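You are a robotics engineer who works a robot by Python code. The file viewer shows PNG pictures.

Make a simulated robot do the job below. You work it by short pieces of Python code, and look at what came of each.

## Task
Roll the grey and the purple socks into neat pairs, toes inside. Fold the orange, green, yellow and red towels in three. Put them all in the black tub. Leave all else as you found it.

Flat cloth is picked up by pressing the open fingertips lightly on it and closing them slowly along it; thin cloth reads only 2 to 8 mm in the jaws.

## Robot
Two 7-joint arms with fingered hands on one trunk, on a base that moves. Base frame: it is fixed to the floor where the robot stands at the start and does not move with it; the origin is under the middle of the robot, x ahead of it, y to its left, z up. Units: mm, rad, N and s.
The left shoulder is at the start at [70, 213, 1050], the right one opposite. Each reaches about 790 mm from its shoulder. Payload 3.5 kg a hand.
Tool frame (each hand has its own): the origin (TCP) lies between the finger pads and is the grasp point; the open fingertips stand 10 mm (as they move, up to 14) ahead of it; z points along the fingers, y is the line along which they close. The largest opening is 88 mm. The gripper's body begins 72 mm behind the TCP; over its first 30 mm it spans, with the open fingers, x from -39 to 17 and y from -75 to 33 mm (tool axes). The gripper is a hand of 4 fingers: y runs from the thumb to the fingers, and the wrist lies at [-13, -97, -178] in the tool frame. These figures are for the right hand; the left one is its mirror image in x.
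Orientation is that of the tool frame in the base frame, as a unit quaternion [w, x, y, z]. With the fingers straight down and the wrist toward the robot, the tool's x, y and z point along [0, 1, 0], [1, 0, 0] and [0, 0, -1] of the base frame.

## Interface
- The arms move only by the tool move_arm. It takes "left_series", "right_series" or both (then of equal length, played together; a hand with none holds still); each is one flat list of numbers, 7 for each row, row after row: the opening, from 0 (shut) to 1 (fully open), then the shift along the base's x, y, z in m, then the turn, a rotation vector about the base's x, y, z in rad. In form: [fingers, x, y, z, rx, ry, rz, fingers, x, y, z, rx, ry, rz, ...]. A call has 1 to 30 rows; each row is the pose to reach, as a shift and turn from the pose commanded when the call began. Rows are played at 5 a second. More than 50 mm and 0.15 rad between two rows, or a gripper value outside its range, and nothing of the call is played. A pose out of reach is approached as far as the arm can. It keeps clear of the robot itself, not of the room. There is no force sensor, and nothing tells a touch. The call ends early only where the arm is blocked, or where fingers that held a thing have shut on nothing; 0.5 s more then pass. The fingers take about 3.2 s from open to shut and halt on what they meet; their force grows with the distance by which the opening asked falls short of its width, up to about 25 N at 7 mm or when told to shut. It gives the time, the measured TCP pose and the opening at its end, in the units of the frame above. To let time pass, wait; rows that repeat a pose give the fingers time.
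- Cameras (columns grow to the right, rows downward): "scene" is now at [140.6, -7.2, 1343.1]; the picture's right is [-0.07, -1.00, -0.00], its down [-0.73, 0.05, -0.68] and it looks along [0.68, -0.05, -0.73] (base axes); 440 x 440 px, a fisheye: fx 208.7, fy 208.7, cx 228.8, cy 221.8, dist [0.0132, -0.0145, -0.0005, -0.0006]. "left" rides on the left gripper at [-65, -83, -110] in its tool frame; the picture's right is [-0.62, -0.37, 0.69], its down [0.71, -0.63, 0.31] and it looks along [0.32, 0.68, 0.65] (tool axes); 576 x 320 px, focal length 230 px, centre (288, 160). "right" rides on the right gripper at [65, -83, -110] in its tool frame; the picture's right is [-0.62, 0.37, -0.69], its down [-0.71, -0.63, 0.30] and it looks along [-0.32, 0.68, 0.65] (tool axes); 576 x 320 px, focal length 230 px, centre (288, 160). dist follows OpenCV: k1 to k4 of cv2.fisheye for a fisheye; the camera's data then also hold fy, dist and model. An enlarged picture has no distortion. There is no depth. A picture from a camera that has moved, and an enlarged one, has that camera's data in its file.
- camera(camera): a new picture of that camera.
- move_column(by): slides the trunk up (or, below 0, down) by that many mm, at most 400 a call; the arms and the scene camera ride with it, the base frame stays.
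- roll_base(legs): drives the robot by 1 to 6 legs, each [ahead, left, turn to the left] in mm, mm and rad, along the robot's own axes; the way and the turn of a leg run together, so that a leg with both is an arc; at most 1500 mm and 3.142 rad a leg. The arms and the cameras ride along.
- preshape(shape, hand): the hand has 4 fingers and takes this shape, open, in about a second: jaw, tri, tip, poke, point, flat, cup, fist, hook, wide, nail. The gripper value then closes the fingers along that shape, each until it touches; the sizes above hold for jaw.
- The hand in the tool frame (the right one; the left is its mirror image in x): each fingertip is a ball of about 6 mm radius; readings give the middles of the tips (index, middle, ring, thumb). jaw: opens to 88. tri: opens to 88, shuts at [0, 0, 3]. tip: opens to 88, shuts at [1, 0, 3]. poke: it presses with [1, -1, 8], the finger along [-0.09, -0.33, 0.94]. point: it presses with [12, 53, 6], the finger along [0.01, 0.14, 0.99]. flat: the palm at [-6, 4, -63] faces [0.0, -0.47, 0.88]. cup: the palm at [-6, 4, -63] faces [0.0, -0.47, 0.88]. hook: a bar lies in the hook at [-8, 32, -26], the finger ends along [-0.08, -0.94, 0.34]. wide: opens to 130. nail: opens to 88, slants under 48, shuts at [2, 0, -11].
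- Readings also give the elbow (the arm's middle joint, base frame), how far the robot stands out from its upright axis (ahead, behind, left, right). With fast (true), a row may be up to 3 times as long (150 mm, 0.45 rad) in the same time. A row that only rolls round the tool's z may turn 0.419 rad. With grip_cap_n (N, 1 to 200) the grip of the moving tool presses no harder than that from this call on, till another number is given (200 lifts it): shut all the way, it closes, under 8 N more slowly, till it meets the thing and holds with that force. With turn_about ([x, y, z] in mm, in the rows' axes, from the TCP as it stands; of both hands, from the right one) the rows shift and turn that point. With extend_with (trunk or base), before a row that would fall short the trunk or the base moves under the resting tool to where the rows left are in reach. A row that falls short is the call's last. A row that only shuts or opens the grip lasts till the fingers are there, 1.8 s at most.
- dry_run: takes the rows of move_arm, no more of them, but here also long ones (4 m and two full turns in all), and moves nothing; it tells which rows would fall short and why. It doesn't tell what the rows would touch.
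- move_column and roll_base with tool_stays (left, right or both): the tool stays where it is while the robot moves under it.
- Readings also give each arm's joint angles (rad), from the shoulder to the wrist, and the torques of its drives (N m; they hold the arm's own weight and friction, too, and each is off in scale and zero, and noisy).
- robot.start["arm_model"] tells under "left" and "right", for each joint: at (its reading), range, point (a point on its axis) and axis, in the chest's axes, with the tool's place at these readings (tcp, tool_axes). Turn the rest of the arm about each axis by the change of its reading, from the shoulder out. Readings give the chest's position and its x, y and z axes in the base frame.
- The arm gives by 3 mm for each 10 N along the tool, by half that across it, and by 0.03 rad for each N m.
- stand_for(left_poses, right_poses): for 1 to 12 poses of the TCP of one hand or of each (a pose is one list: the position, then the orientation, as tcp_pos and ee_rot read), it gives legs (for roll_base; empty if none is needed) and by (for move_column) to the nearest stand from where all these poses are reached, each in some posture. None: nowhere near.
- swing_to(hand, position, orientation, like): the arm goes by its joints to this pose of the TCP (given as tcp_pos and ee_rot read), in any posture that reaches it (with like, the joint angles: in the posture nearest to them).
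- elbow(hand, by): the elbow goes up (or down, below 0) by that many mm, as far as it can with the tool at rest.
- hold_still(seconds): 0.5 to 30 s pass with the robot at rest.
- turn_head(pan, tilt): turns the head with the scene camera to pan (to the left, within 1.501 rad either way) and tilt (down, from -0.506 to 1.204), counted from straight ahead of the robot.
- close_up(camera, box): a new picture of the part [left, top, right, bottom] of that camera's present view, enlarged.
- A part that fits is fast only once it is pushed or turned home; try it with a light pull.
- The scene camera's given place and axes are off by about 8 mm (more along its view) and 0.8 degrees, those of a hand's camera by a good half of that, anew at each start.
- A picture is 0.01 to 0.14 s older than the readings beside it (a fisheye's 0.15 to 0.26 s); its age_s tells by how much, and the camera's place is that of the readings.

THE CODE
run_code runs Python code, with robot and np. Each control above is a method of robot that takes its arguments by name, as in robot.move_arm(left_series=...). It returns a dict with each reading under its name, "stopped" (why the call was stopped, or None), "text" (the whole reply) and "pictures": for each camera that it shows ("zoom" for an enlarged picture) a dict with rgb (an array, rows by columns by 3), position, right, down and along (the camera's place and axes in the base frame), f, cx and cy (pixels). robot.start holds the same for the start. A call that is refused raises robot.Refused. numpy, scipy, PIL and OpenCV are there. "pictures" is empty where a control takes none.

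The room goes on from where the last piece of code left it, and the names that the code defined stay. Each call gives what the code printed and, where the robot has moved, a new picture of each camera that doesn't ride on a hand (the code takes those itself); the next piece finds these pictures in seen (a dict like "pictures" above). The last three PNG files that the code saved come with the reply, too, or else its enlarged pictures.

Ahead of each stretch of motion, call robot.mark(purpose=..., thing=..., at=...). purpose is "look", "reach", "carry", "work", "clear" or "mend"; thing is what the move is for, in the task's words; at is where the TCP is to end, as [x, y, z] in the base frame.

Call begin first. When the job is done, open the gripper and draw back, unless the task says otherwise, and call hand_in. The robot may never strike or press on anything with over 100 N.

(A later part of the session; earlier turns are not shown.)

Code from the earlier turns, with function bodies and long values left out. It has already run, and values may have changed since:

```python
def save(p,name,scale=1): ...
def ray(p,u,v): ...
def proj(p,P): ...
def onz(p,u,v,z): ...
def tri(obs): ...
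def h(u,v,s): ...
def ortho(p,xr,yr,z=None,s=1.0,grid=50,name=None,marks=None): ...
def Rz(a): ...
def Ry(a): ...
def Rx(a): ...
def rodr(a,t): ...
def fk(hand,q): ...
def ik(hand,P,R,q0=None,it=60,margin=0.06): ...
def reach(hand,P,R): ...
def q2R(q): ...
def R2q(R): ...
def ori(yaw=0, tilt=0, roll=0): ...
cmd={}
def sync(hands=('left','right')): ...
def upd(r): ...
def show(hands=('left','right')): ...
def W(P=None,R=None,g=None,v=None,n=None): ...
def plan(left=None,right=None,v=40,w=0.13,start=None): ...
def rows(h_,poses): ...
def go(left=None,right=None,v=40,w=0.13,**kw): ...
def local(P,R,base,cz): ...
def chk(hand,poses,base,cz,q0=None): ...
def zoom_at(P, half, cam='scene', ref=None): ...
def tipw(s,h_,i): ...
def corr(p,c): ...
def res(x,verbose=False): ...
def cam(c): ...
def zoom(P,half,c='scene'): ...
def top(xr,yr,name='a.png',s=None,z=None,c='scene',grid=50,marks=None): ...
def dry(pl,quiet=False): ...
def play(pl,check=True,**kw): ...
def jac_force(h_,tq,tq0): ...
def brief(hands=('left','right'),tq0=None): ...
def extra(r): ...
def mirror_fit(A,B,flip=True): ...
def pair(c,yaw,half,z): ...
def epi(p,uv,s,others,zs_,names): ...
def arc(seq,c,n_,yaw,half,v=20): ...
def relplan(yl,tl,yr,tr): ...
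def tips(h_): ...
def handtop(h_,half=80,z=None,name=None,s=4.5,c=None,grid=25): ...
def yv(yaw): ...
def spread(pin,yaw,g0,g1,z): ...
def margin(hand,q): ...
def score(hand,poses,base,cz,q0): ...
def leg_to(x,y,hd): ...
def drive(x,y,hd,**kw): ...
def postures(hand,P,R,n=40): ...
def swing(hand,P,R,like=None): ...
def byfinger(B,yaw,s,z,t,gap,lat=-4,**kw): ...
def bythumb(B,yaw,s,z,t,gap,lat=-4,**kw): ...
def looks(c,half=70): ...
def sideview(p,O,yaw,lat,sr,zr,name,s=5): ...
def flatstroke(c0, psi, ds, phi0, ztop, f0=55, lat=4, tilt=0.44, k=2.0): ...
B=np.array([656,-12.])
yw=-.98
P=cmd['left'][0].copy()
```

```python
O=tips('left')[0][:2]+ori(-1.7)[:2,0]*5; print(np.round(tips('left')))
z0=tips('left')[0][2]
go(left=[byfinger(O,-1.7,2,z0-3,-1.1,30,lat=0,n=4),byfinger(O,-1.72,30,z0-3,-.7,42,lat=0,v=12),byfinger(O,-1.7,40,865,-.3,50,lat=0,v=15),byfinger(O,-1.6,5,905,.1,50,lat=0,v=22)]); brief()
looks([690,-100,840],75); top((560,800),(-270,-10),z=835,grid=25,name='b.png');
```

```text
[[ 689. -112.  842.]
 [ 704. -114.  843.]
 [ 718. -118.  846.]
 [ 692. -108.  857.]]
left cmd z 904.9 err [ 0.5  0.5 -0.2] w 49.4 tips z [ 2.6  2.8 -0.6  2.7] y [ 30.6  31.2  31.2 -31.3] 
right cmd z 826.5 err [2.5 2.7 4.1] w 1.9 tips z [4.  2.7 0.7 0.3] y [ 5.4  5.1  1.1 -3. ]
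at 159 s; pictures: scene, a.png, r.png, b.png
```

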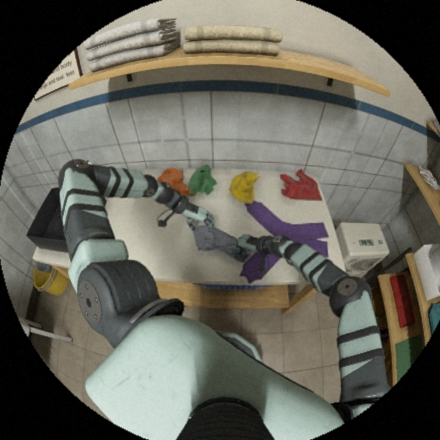

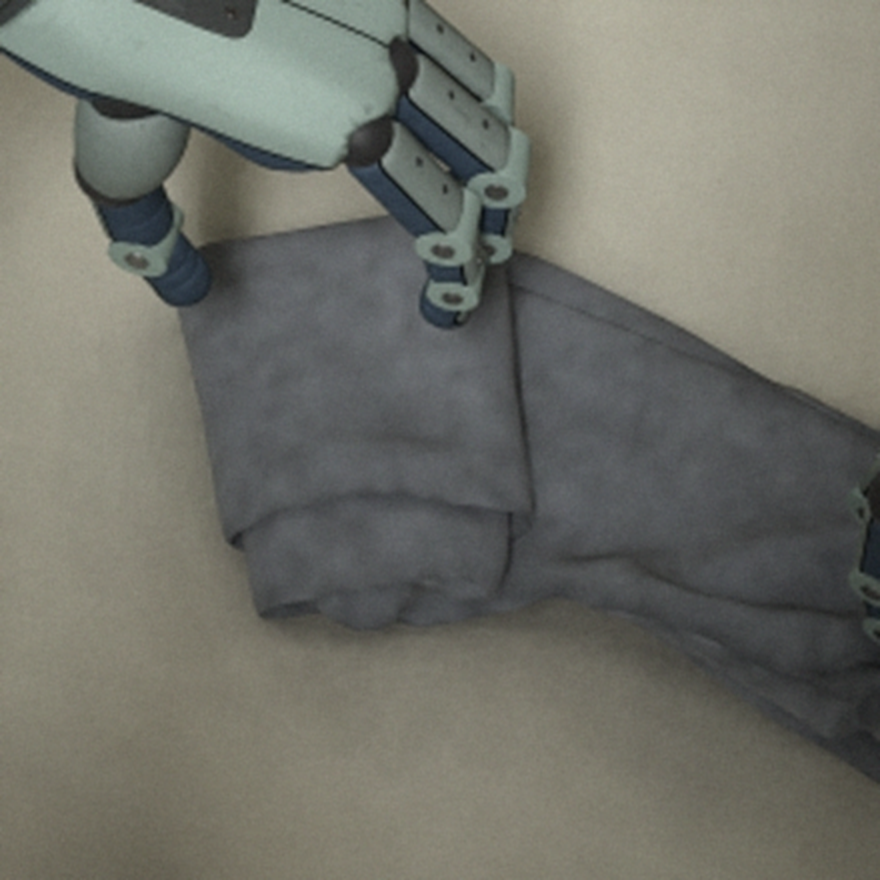

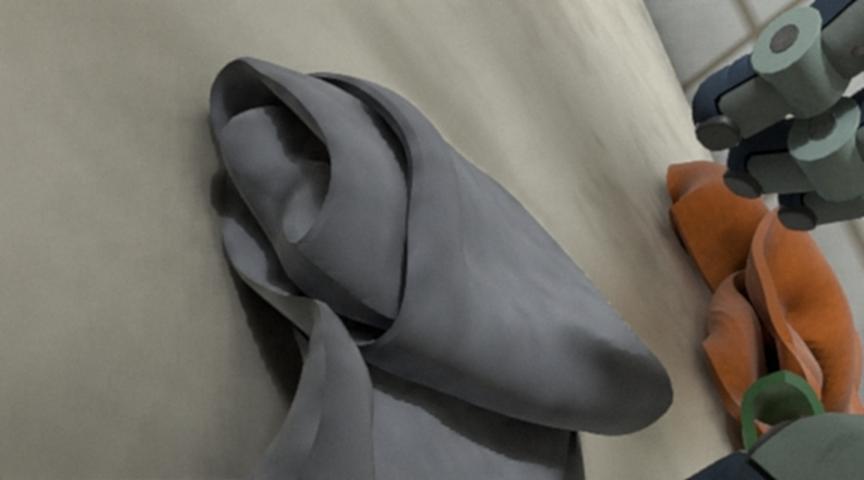

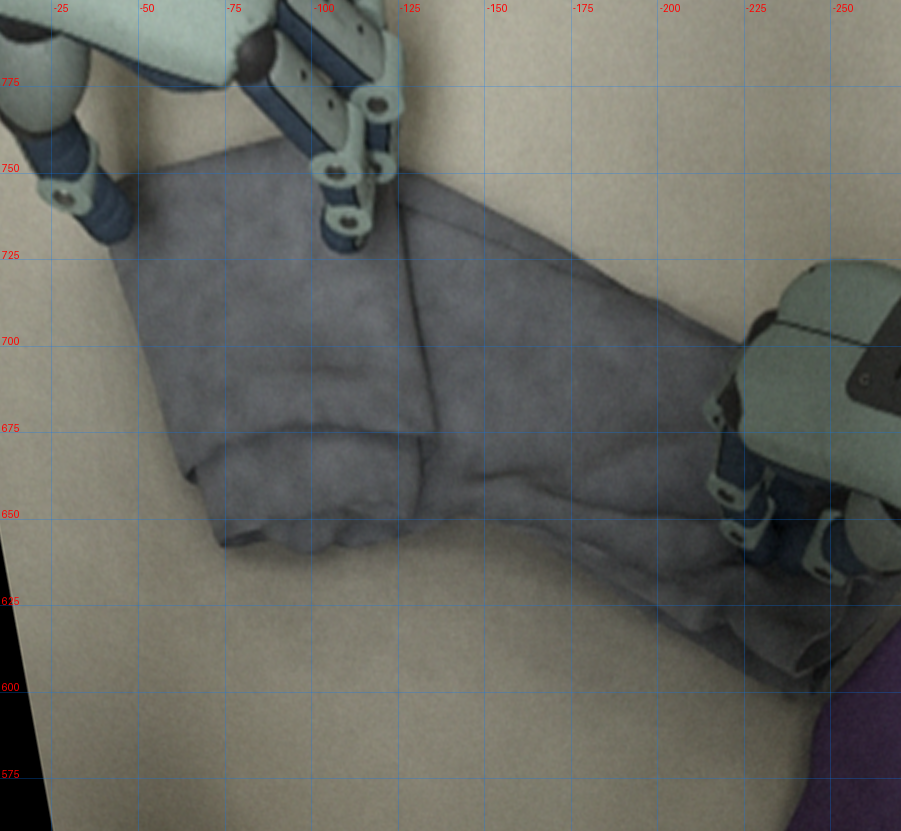

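```python
B=np.array([693,-56.]); yw=-1.35
go(left=[bythumb(B,yw,-10,872,.15,70,v=20,n=4),bythumb(B,yw,-10,828,.15,70,v=10),bythumb(B,yw,-6,829,.2,40,n=6),bythumb(B,yw,-2,831,.2,18,n=4)],grip_cap_n=12); brief(['left'])
looks([695,-80,845],70)
```

```text
left cmd z 835.9 err [ 0.5 -1.   0.8] w 21.0 tips z [2.4 3.3 1.2 1.8] y [ 15.7  16.1  15.  -16.7]
at 164 s; pictures: scene, l.png, a.png, r.png
```

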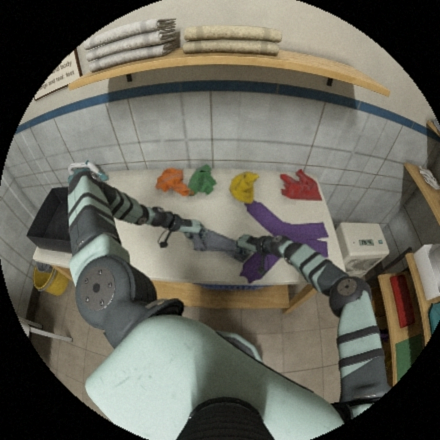

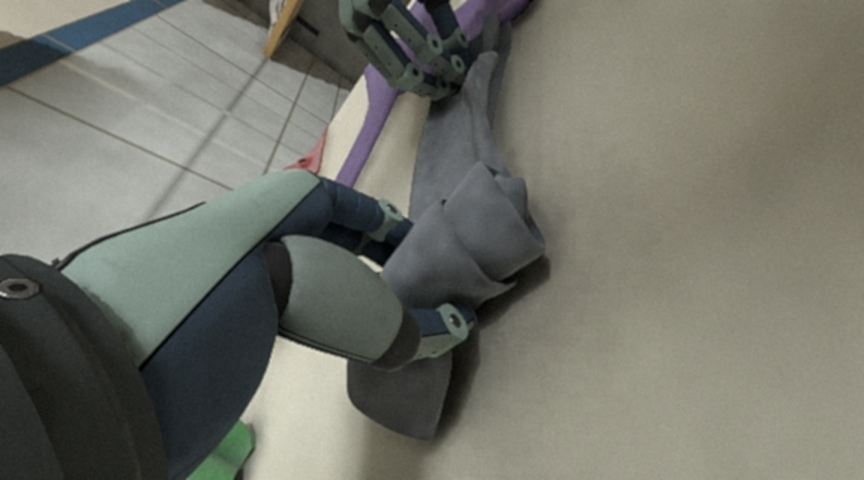

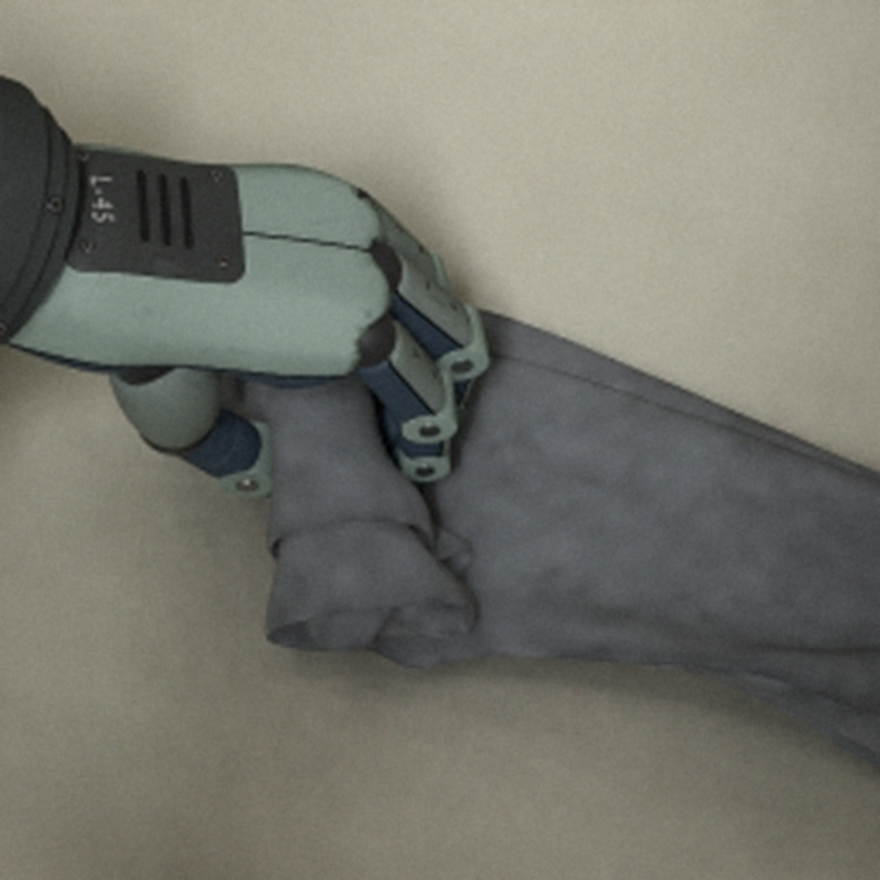

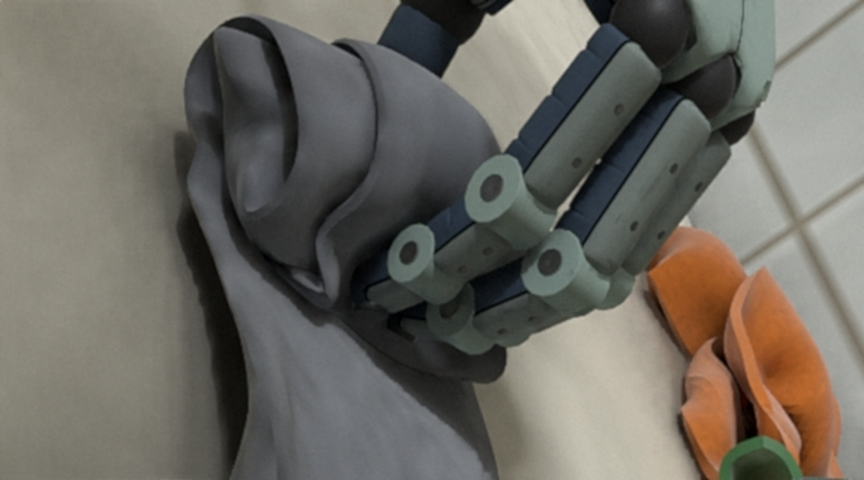

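```python
P=cmd['left'][0].copy(); print(P)
go(left=[W(g=0,n=3),W(P+yv(-1.4)*14+[0,0,14],ori(-1.42,-.35),v=10),W(P+yv(-1.45)*34+[0,0,22],ori(-1.55,-.85),v=10),W(P+yv(-1.5)*54+[0,0,16],ori(-1.68,-1.2),v=10)]); brief()
looks([695,-110,845],70)
```

```text
[691.79169039 -68.8809952  835.94017312]
left cmd z 851.9 err [ 0.4 -1.   0.9] w 8.4 tips z [3.2 3.3 0.2 2.5] y [  9.9   8.5   4.8 -11.3] 
right cmd z 826.5 err [2.4 2.9 4.1] w 1.9 tips z [4.  3.1 0.7 0.6] y [ 5.4  5.6  1.1 -2.1]
at 169 s; pictures: scene, l.png, a.png, r.png
```

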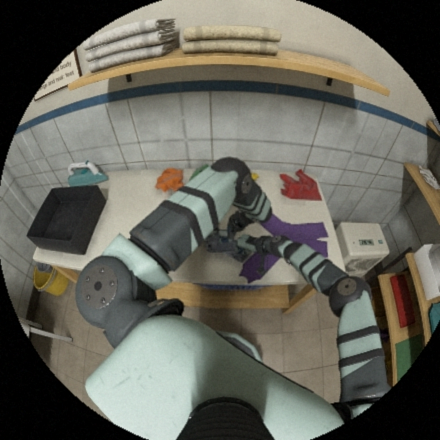

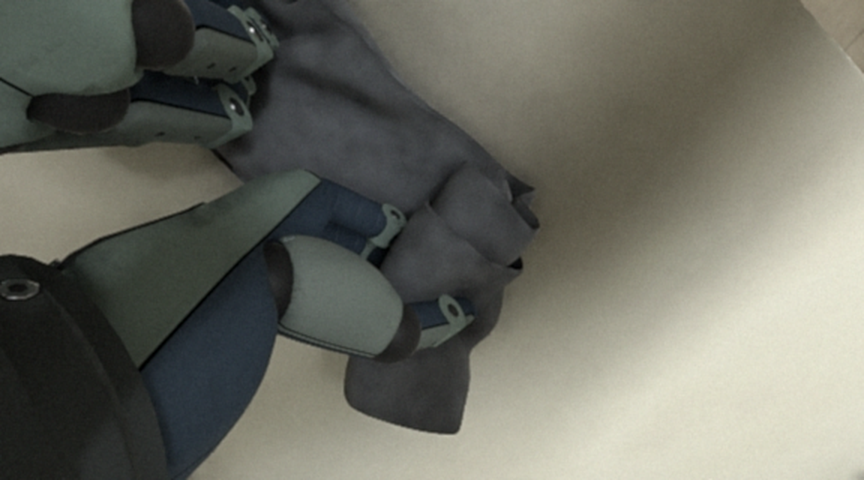

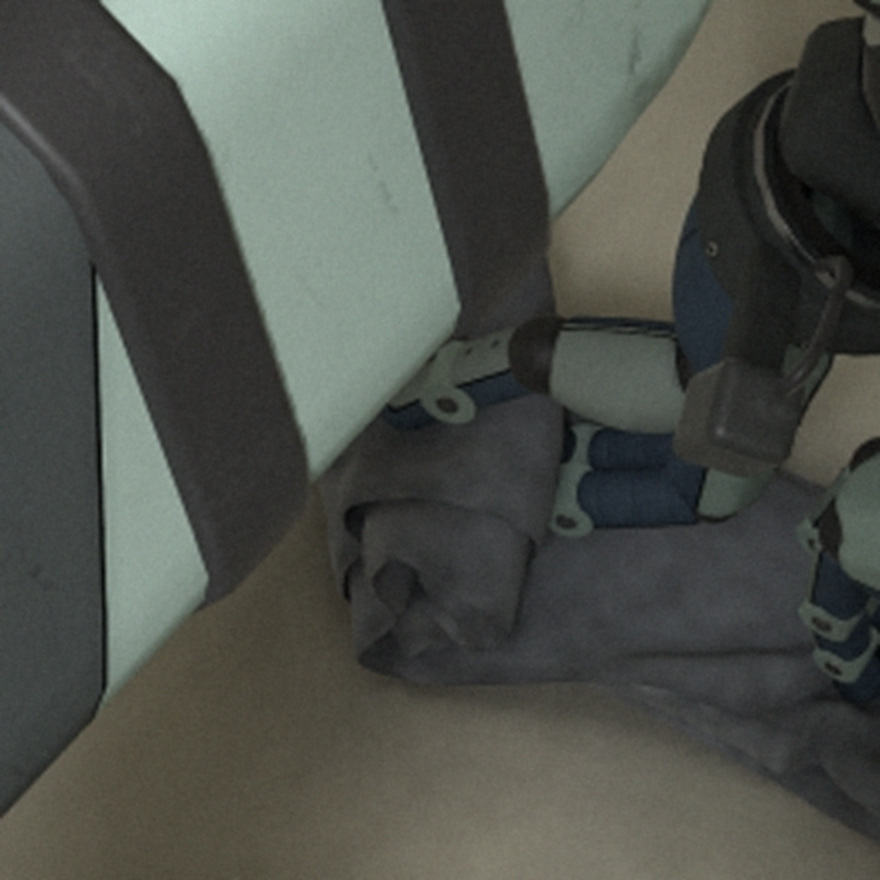

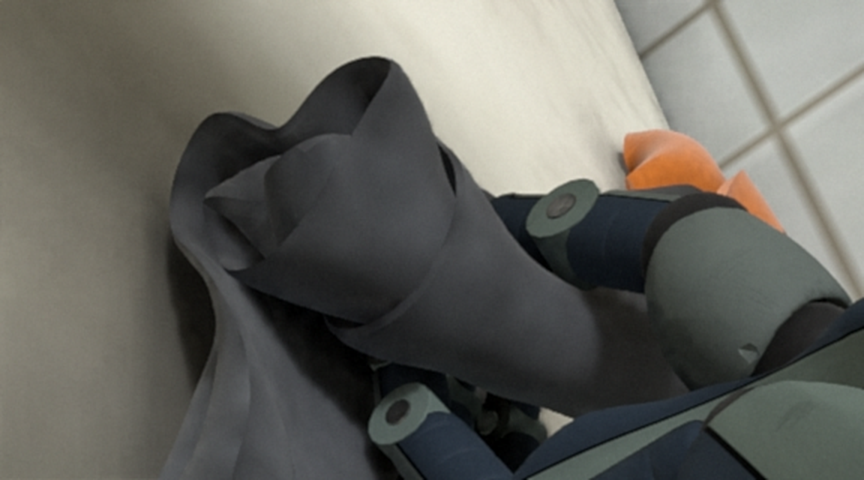

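```python
def unhand(yaw,adv=38,gap=44,up=(5,910)):
    t=tips('left'); O=t[0][:2]+ori(yaw)[:2,0]*5; z0=max(min(t[0][2],t[1][2])-3,836)
    return [byfinger(O,yaw,3,z0,-1.15,28,lat=0,n=4),byfinger(O,yaw,adv*.55,z0,-1.0,36,lat=0,v=10),byfinger(O,yaw,adv,z0,-.65,gap,lat=0,v=12),byfinger(O,yaw,adv+8,872,-.25,gap+12,lat=0,v=15),byfinger(O,yaw,up[0],up[1],.1,gap+16,lat=0,v=22)]
print(np.round(tips('left')))
go(left=unhand(-1.68)); brief()
looks([695,-115,840],70); top((560,800),(-280,-20),z=838,grid=25,name='b.png');
```

```text
[[ 691. -124.  842.]
 [ 706. -125.  844.]
 [ 719. -128.  848.]
 [ 695. -117.  862.]]
left cmd z 909.4 err [ 0.9 -0.   0. ] w 60.6 tips z [4.2 2.4 0.1 2.6] y [ 35.2  36.1  36.4 -36.2] 
right cmd z 826.5 err [2.6 2.9 4.1] w 1.9 tips z [4.  3.1 0.7 1.9] y [ 5.4  5.6  1.1 -4.2]
at 173 s; pictures: scene, a.png, r.png, b.png
```

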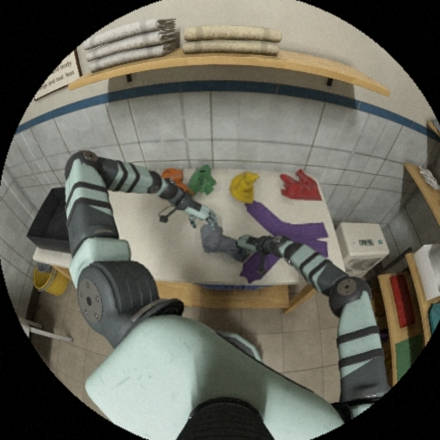

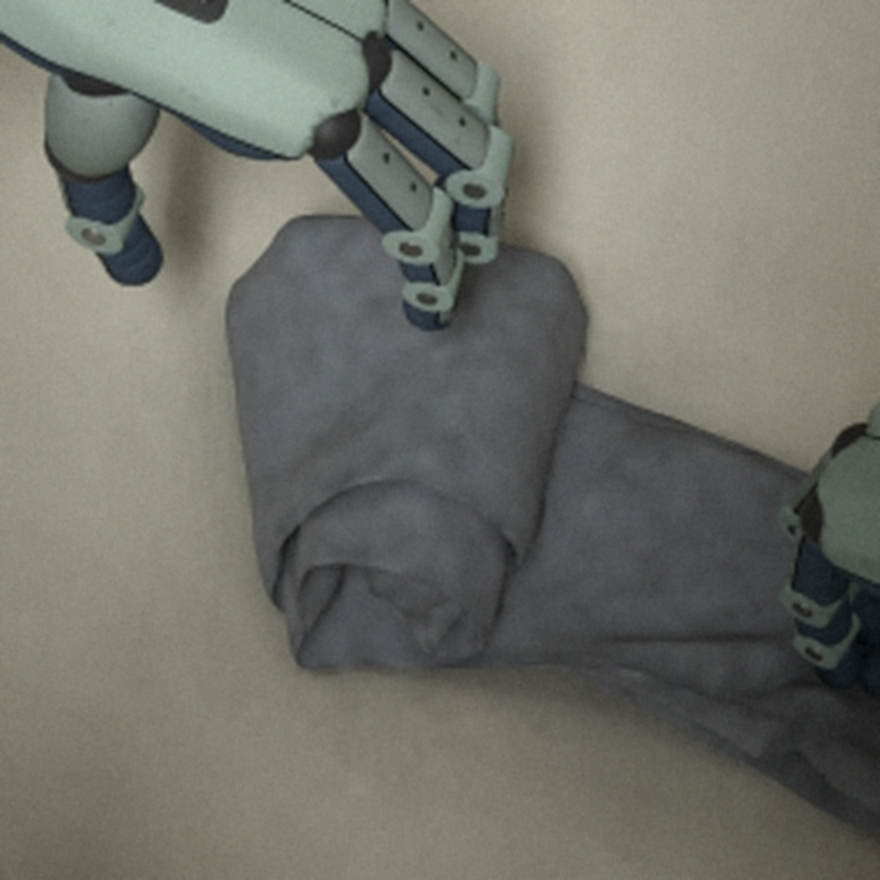

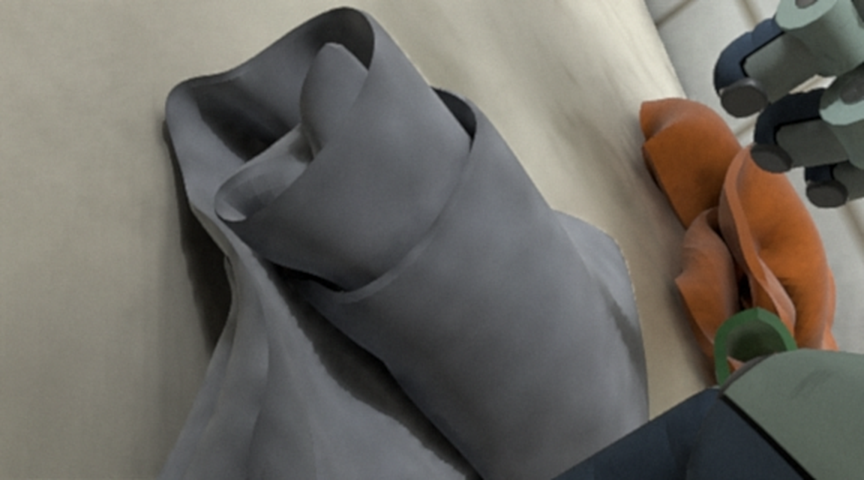

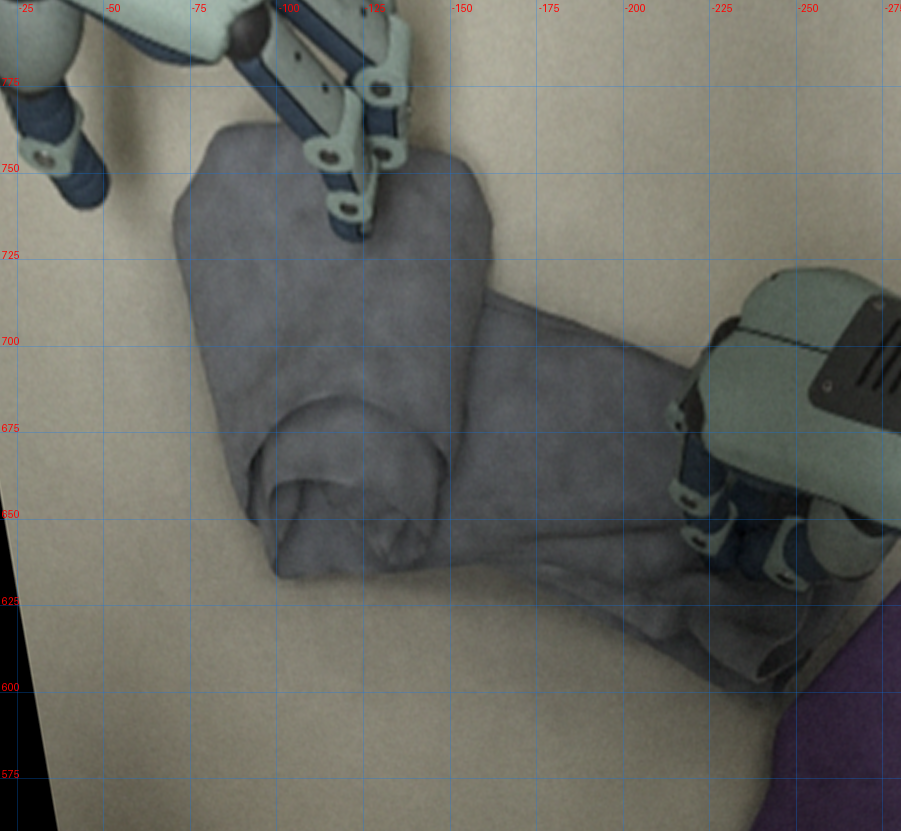

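```python
B=np.array([688,-80.]); yw=-1.55
go(left=[bythumb(B,yw,-11,880,.1,84,v=20,n=4),bythumb(B,yw,-11,828,.1,84,v=12),bythumb(B,yw,-7,829,.15,44,n=7),bythumb(B,yw,-2,831,.2,20,n=4)],grip_cap_n=12); brief(['left'])
looks([690,-105,845],70)
```

```text
left cmd z 836.1 err [ 0.  -0.1  0.2] w 36.8 tips z [ 2.8  3.8 -0.1  3.2] y [ 47.4  15.9  17.  -18.3]
at 178 s; pictures: scene, l.png, a.png, r.png
```

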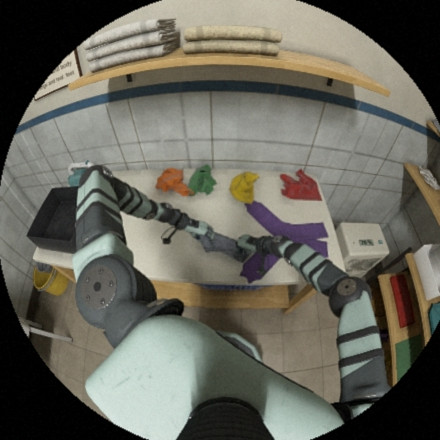

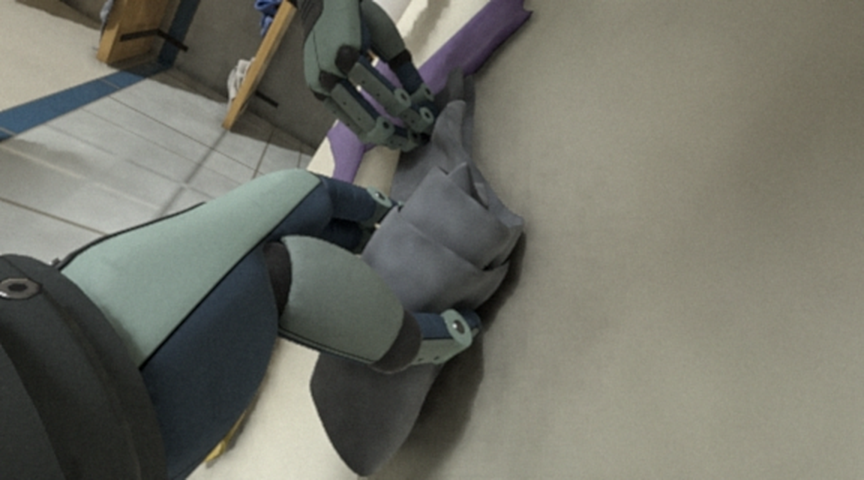

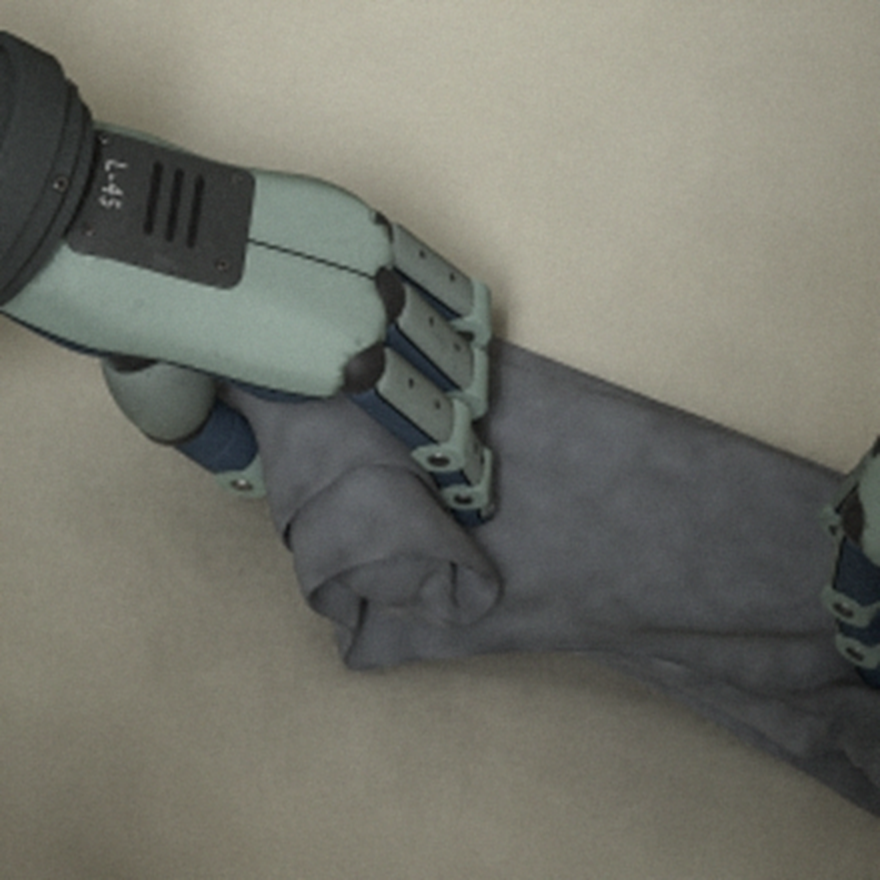

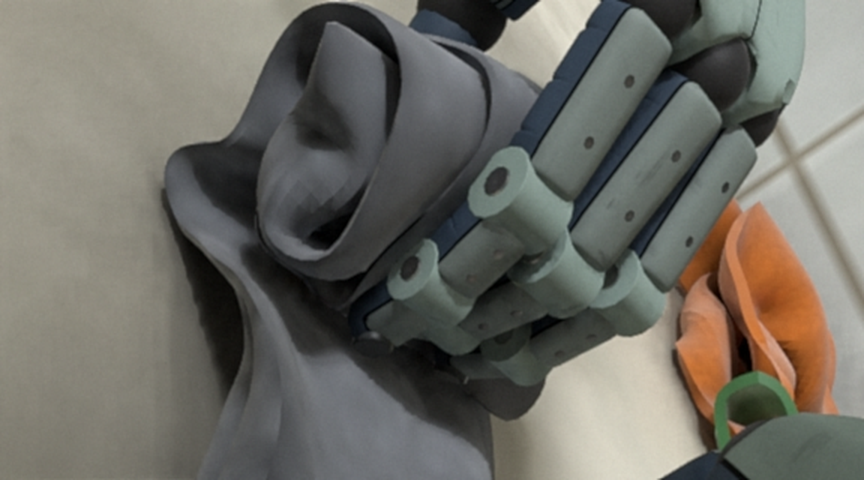

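```python
go(left=[W(g=0,n=3)]); brief(['left'])
P=cmd['left'][0].copy(); print(P)
PR=cmd['right'][0].copy()
go(left=[W(P+yv(-1.6)*14+[0,0,14],ori(-1.62,-.3),v=10),W(P+yv(-1.65)*34+[0,0,24],ori(-1.75,-.75),v=10)]); brief()
looks([685,-125,850],70)
```

```text
left cmd z 836.1 err [-0.1 -0.1  0.2] w 11.8 tips z [3.3 5.4 0.3 0.3] y [23.4  9.9 12.8 -4.2] 
[684.27709775 -93.36403348 836.13884245]
left cmd z 860.1 err [ 0.1 -0.4  0.3] w 6.3 tips z [2.8 6.3 0.2 0.7] y [22.2  8.2  9.1 -2.1] 
right cmd z 826.5 err [2.5 2.7 4. ] w 1.9 tips z [4.  3.1 0.7 0.9] y [ 5.4  5.6  1.1 -3.5]
at 185 s; pictures: scene, l.png, a.png, r.png
```

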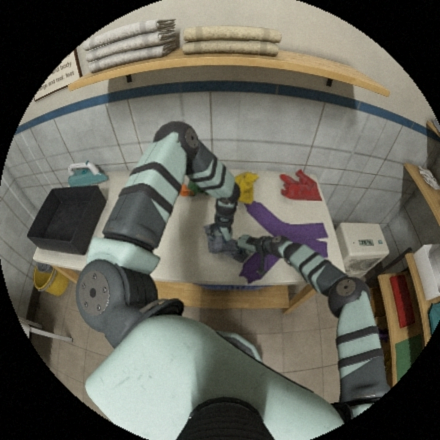

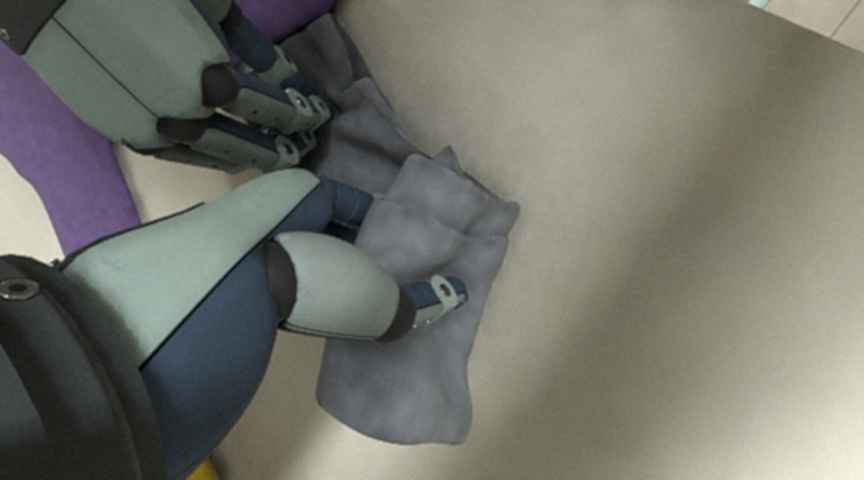

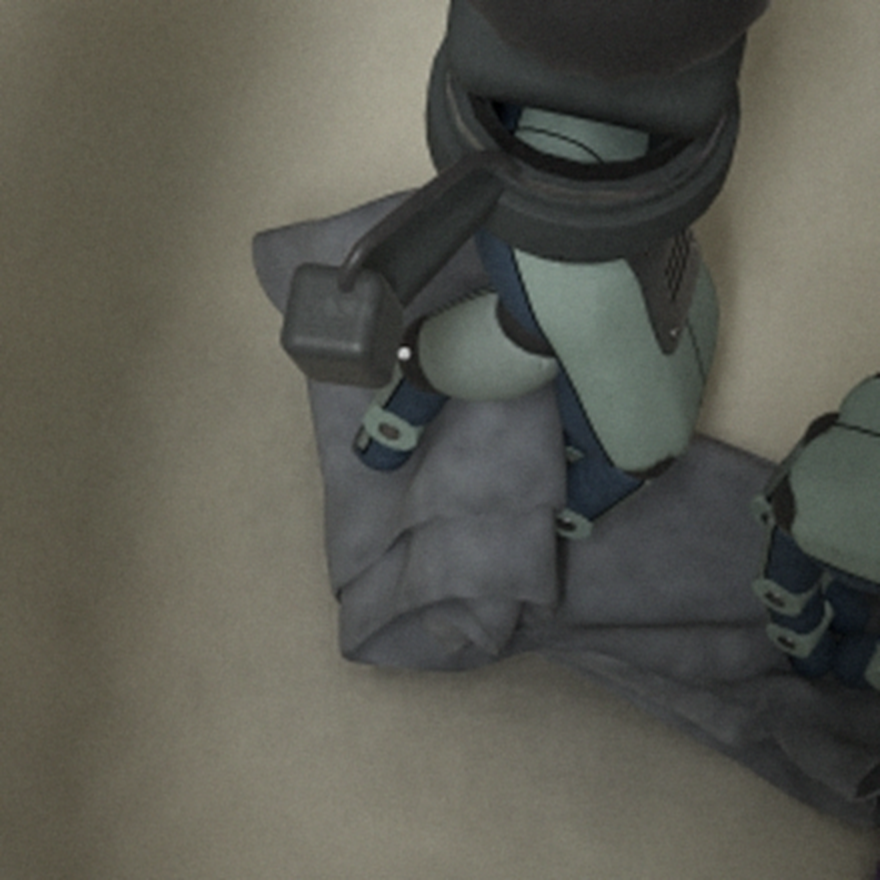

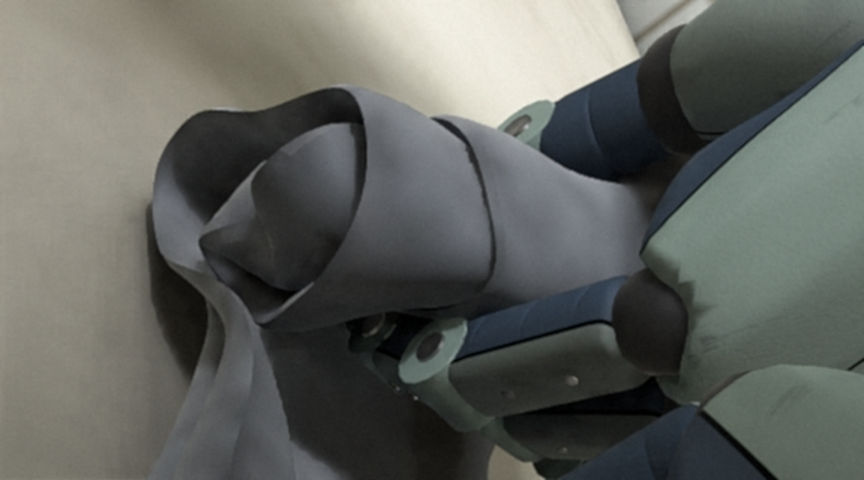

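```python
go(left=[W(),W([674,-148,863],ori(-1.9,-1.02),v=10),W([666,-170,857],ori(-2.02,-1.2),v=10)],
   right=[W(PR+[-4,-8,22],v=12),W(PR+[-45,-65,45],ori(.9,.3),v=35),W(PR+[-70,-100,55],ori(.85,.35),v=35)]); brief()
looks([670,-170,850],75)
```

```text
left cmd z 857.0 err [ 0.5 -0.9  0. ] w 6.1 tips z [1.6 6.3 0.2 0.8] y [22.5  8.2  9.1 -2.4] 
right cmd z 881.5 err [ 1.3  0.1 -0.6] w 2.2 tips z [4.1 3.9 0.  3.6] y [  7.8   8.6   8.5 -10. ]
at 190 s; pictures: scene, l.png, a.png, r.png
```

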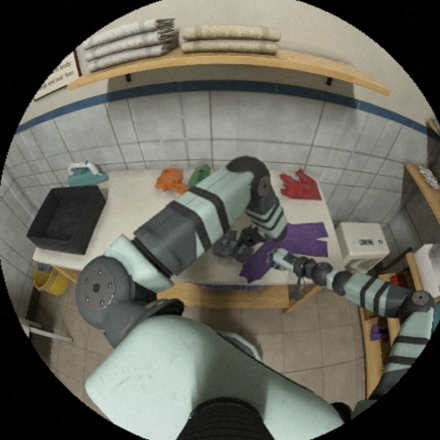

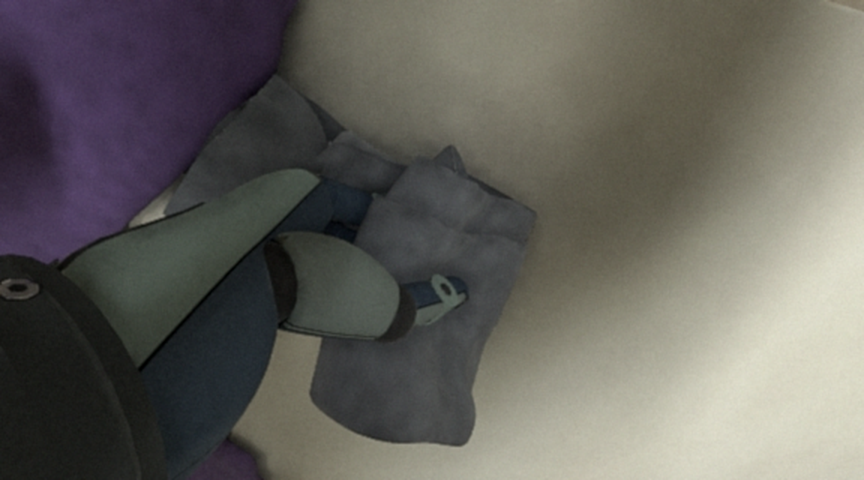

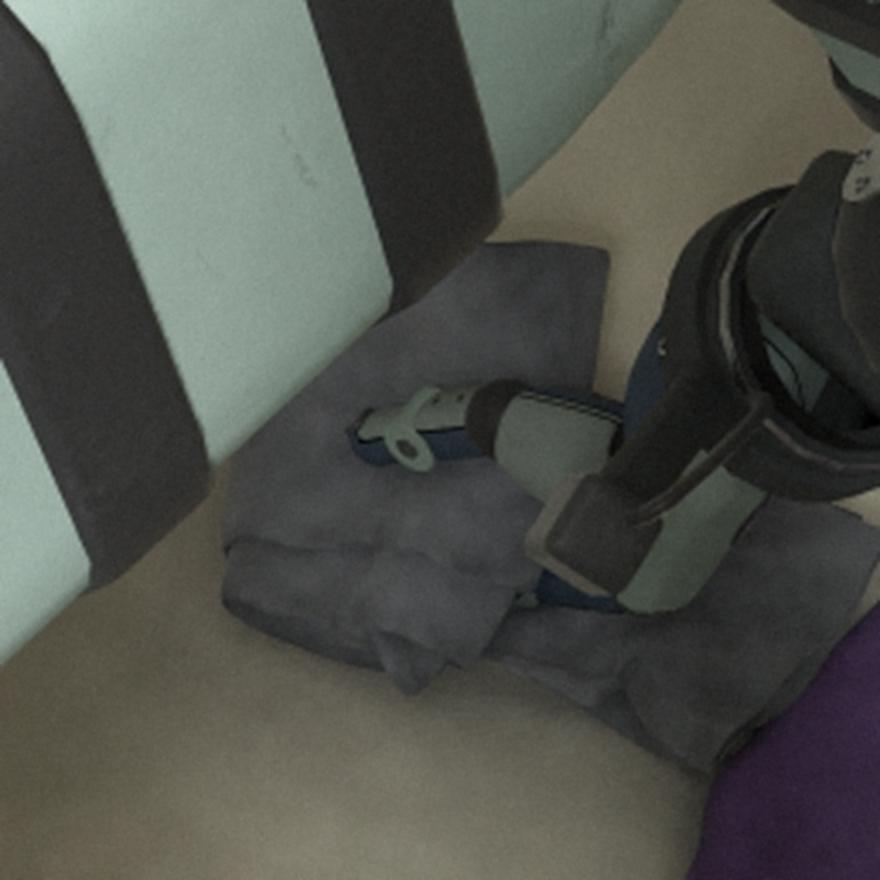

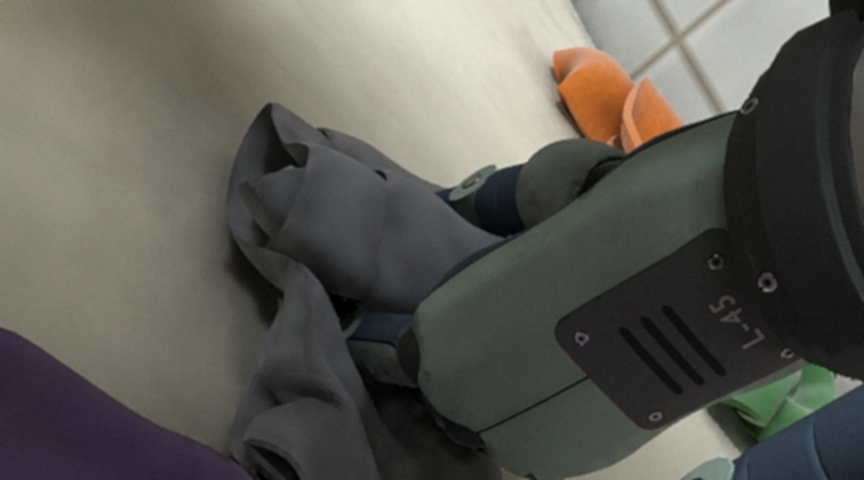

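```python
print(np.round(tips('left')))
def unhand(yaw,adv=38,gap=44,up=(5,910),z0=838):
    t=tips('left'); O=t[1][:2]-ori(yaw)[:2,0]*9
    return [byfinger(O,yaw,2,z0,-1.15,34,lat=0,n=4),byfinger(O,yaw,adv*.6,z0,-1.05,40,lat=0,v=10),byfinger(O,yaw,adv,z0,-.7,gap,lat=0,v=12),byfinger(O,yaw,adv+10,876,-.25,gap+12,lat=0,v=15),byfinger(O,yaw,up[0],up[1],.1,gap+20,lat=0,v=22)]
go(left=unhand(-2.02,adv=48,gap=50,up=(10,915))); brief()
looks([670,-175,840],75); top((560,800),(-300,-60),z=838,grid=25,name='b.png');
```

```text
[[ 659. -175.  836.]
 [ 676. -173.  847.]
 [ 686. -184.  848.]
 [ 664. -168.  859.]]
left cmd z 913.9 err [ 0.5  0.5 -0.6] w 69.9 tips z [ 3.4  3.3 -0.5  2.6] y [ 40.8  40.9  40.8 -42.2] 
right cmd z 881.5 err [ 1.7  1.4 -0.3] w 2.2 tips z [4.1 3.9 0.  3.6] y [  7.8   8.6   8.5 -10. ]
at 197 s; pictures: scene, a.png, r.png, b.png
```

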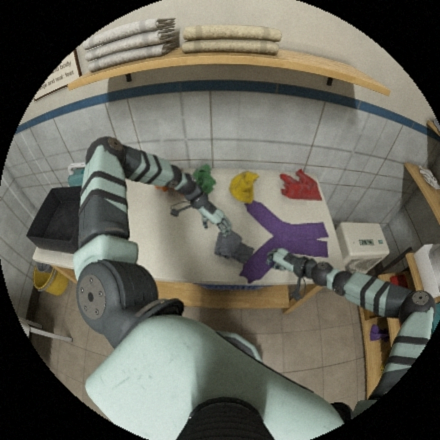

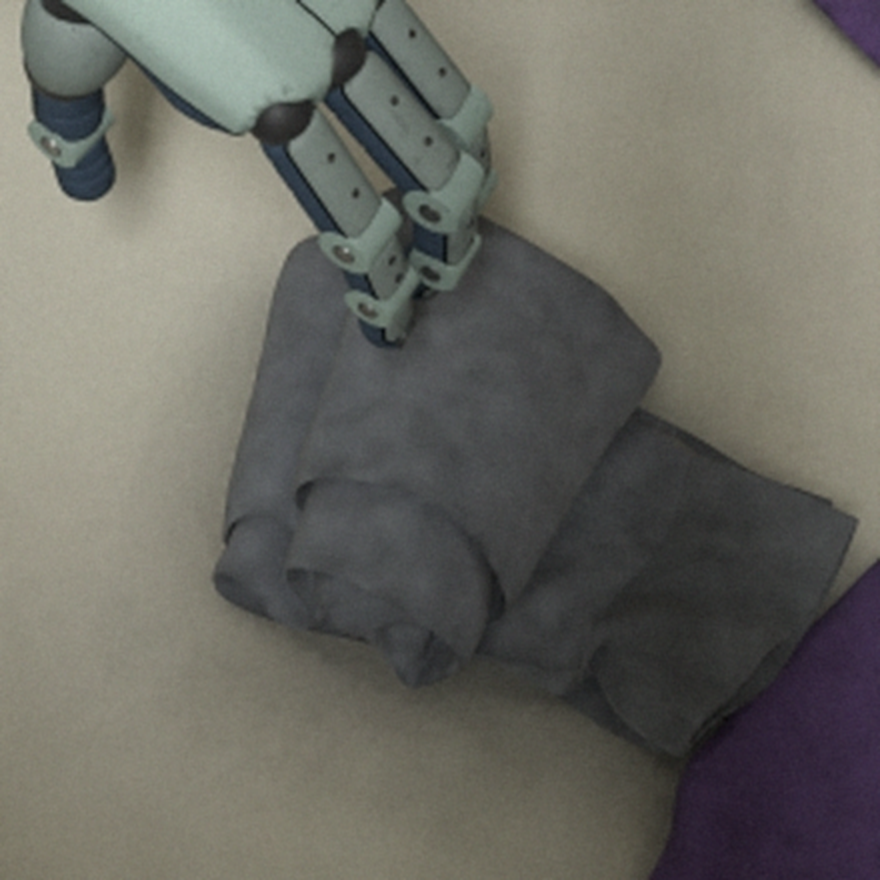

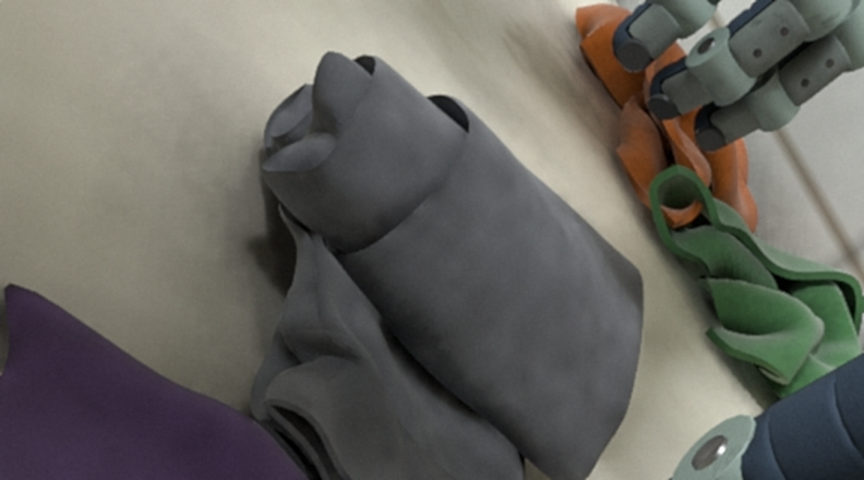

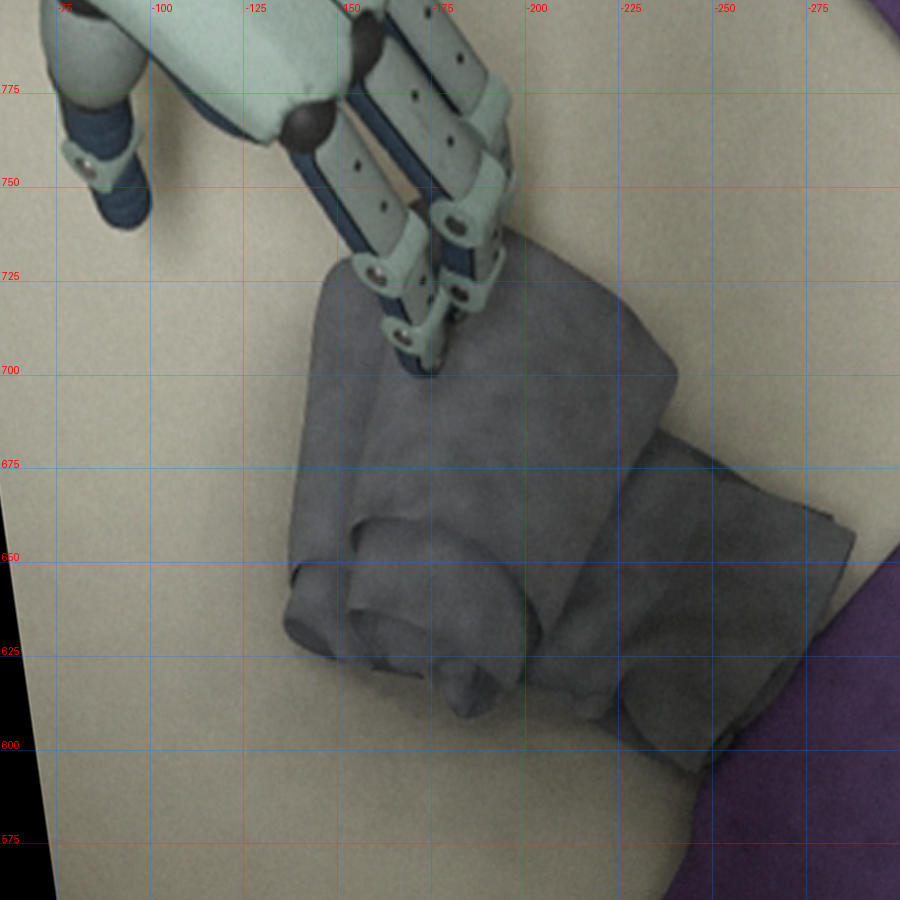

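```python
B=np.array([679,-143.]); yw=-1.87
go(left=[bythumb(B,yw,-11,884,.12,84,v=20,n=4),bythumb(B,yw,-11,828,.12,84,v=12),bythumb(B,yw,0,829,.15,50,n=6),bythumb(B,yw,14,831,.2,16,n=6),W(g=0,n=3)],grip_cap_n=12); brief(['left'])
looks([665,-180,845],70)
```

```text
left cmd z 835.7 err [0.4 0.1 0.2] w 14.5 tips z [2.5 2.4 1.4 1.1] y [12.7 13.  11.5 -8.5]
at 203 s; pictures: scene, l.png, a.png, r.png
```

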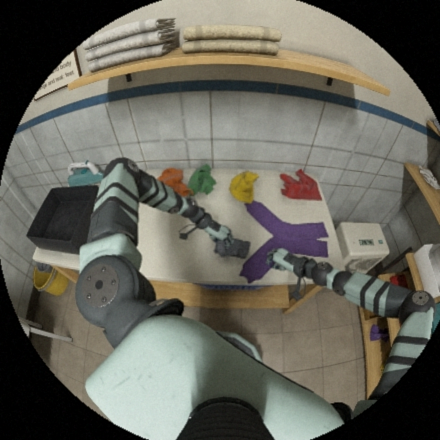

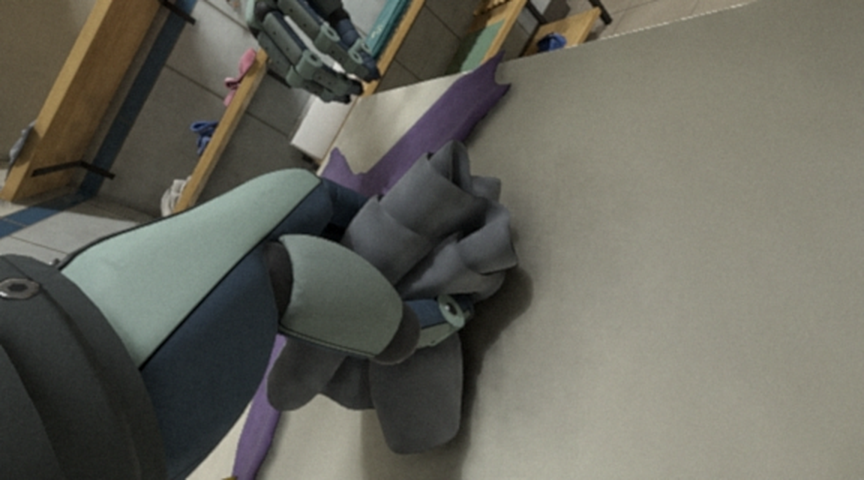

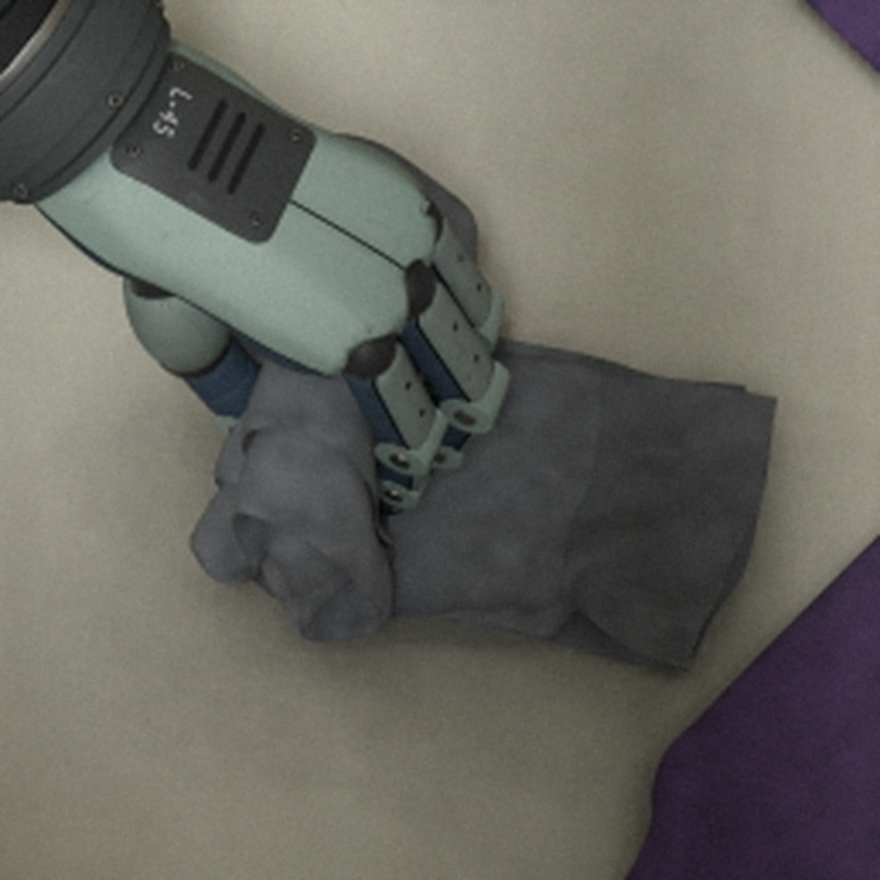

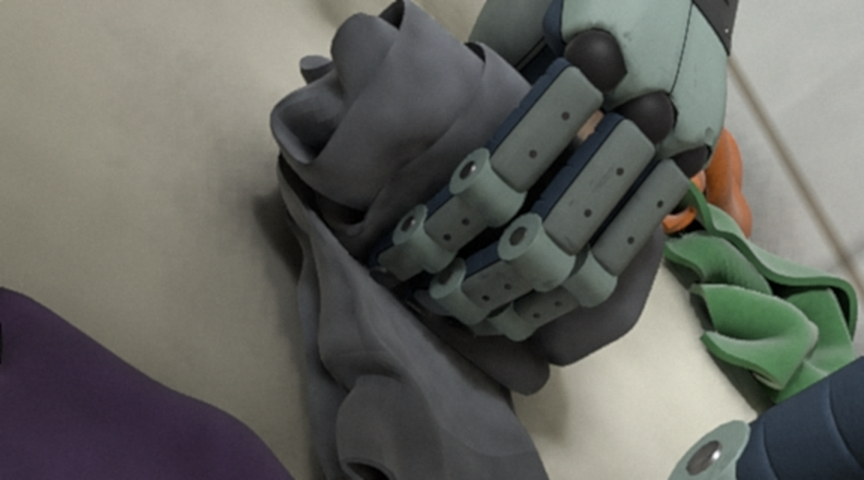

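```python
P=cmd['left'][0].copy(); print(P)
go(left=[W(P+yv(-1.85)*12+[0,0,14],ori(-1.86,-.3),v=10),W(P+yv(-1.82)*34+[0,0,25],ori(-1.84,-.8),v=10),W(P+yv(-1.8)*62+[0,0,21],ori(-1.82,-1.25),v=10)]); brief()
looks([655,-225,850],75)
```

```text
[ 667.12382921 -167.93061021  835.74150379]
left cmd z 856.7 err [ 0.9 -0.6 -0.3] w 10.5 tips z [3.  2.8 1.1 1.9] y [10.9  9.8  8.1 -9.1] 
right cmd z 881.5 err [ 0.9  0.3 -0.1] w 2.2 tips z [4.1 3.9 0.  3.6] y [  7.8   8.6   8.5 -10. ]
at 207 s; pictures: scene, l.png, a.png, r.png
```

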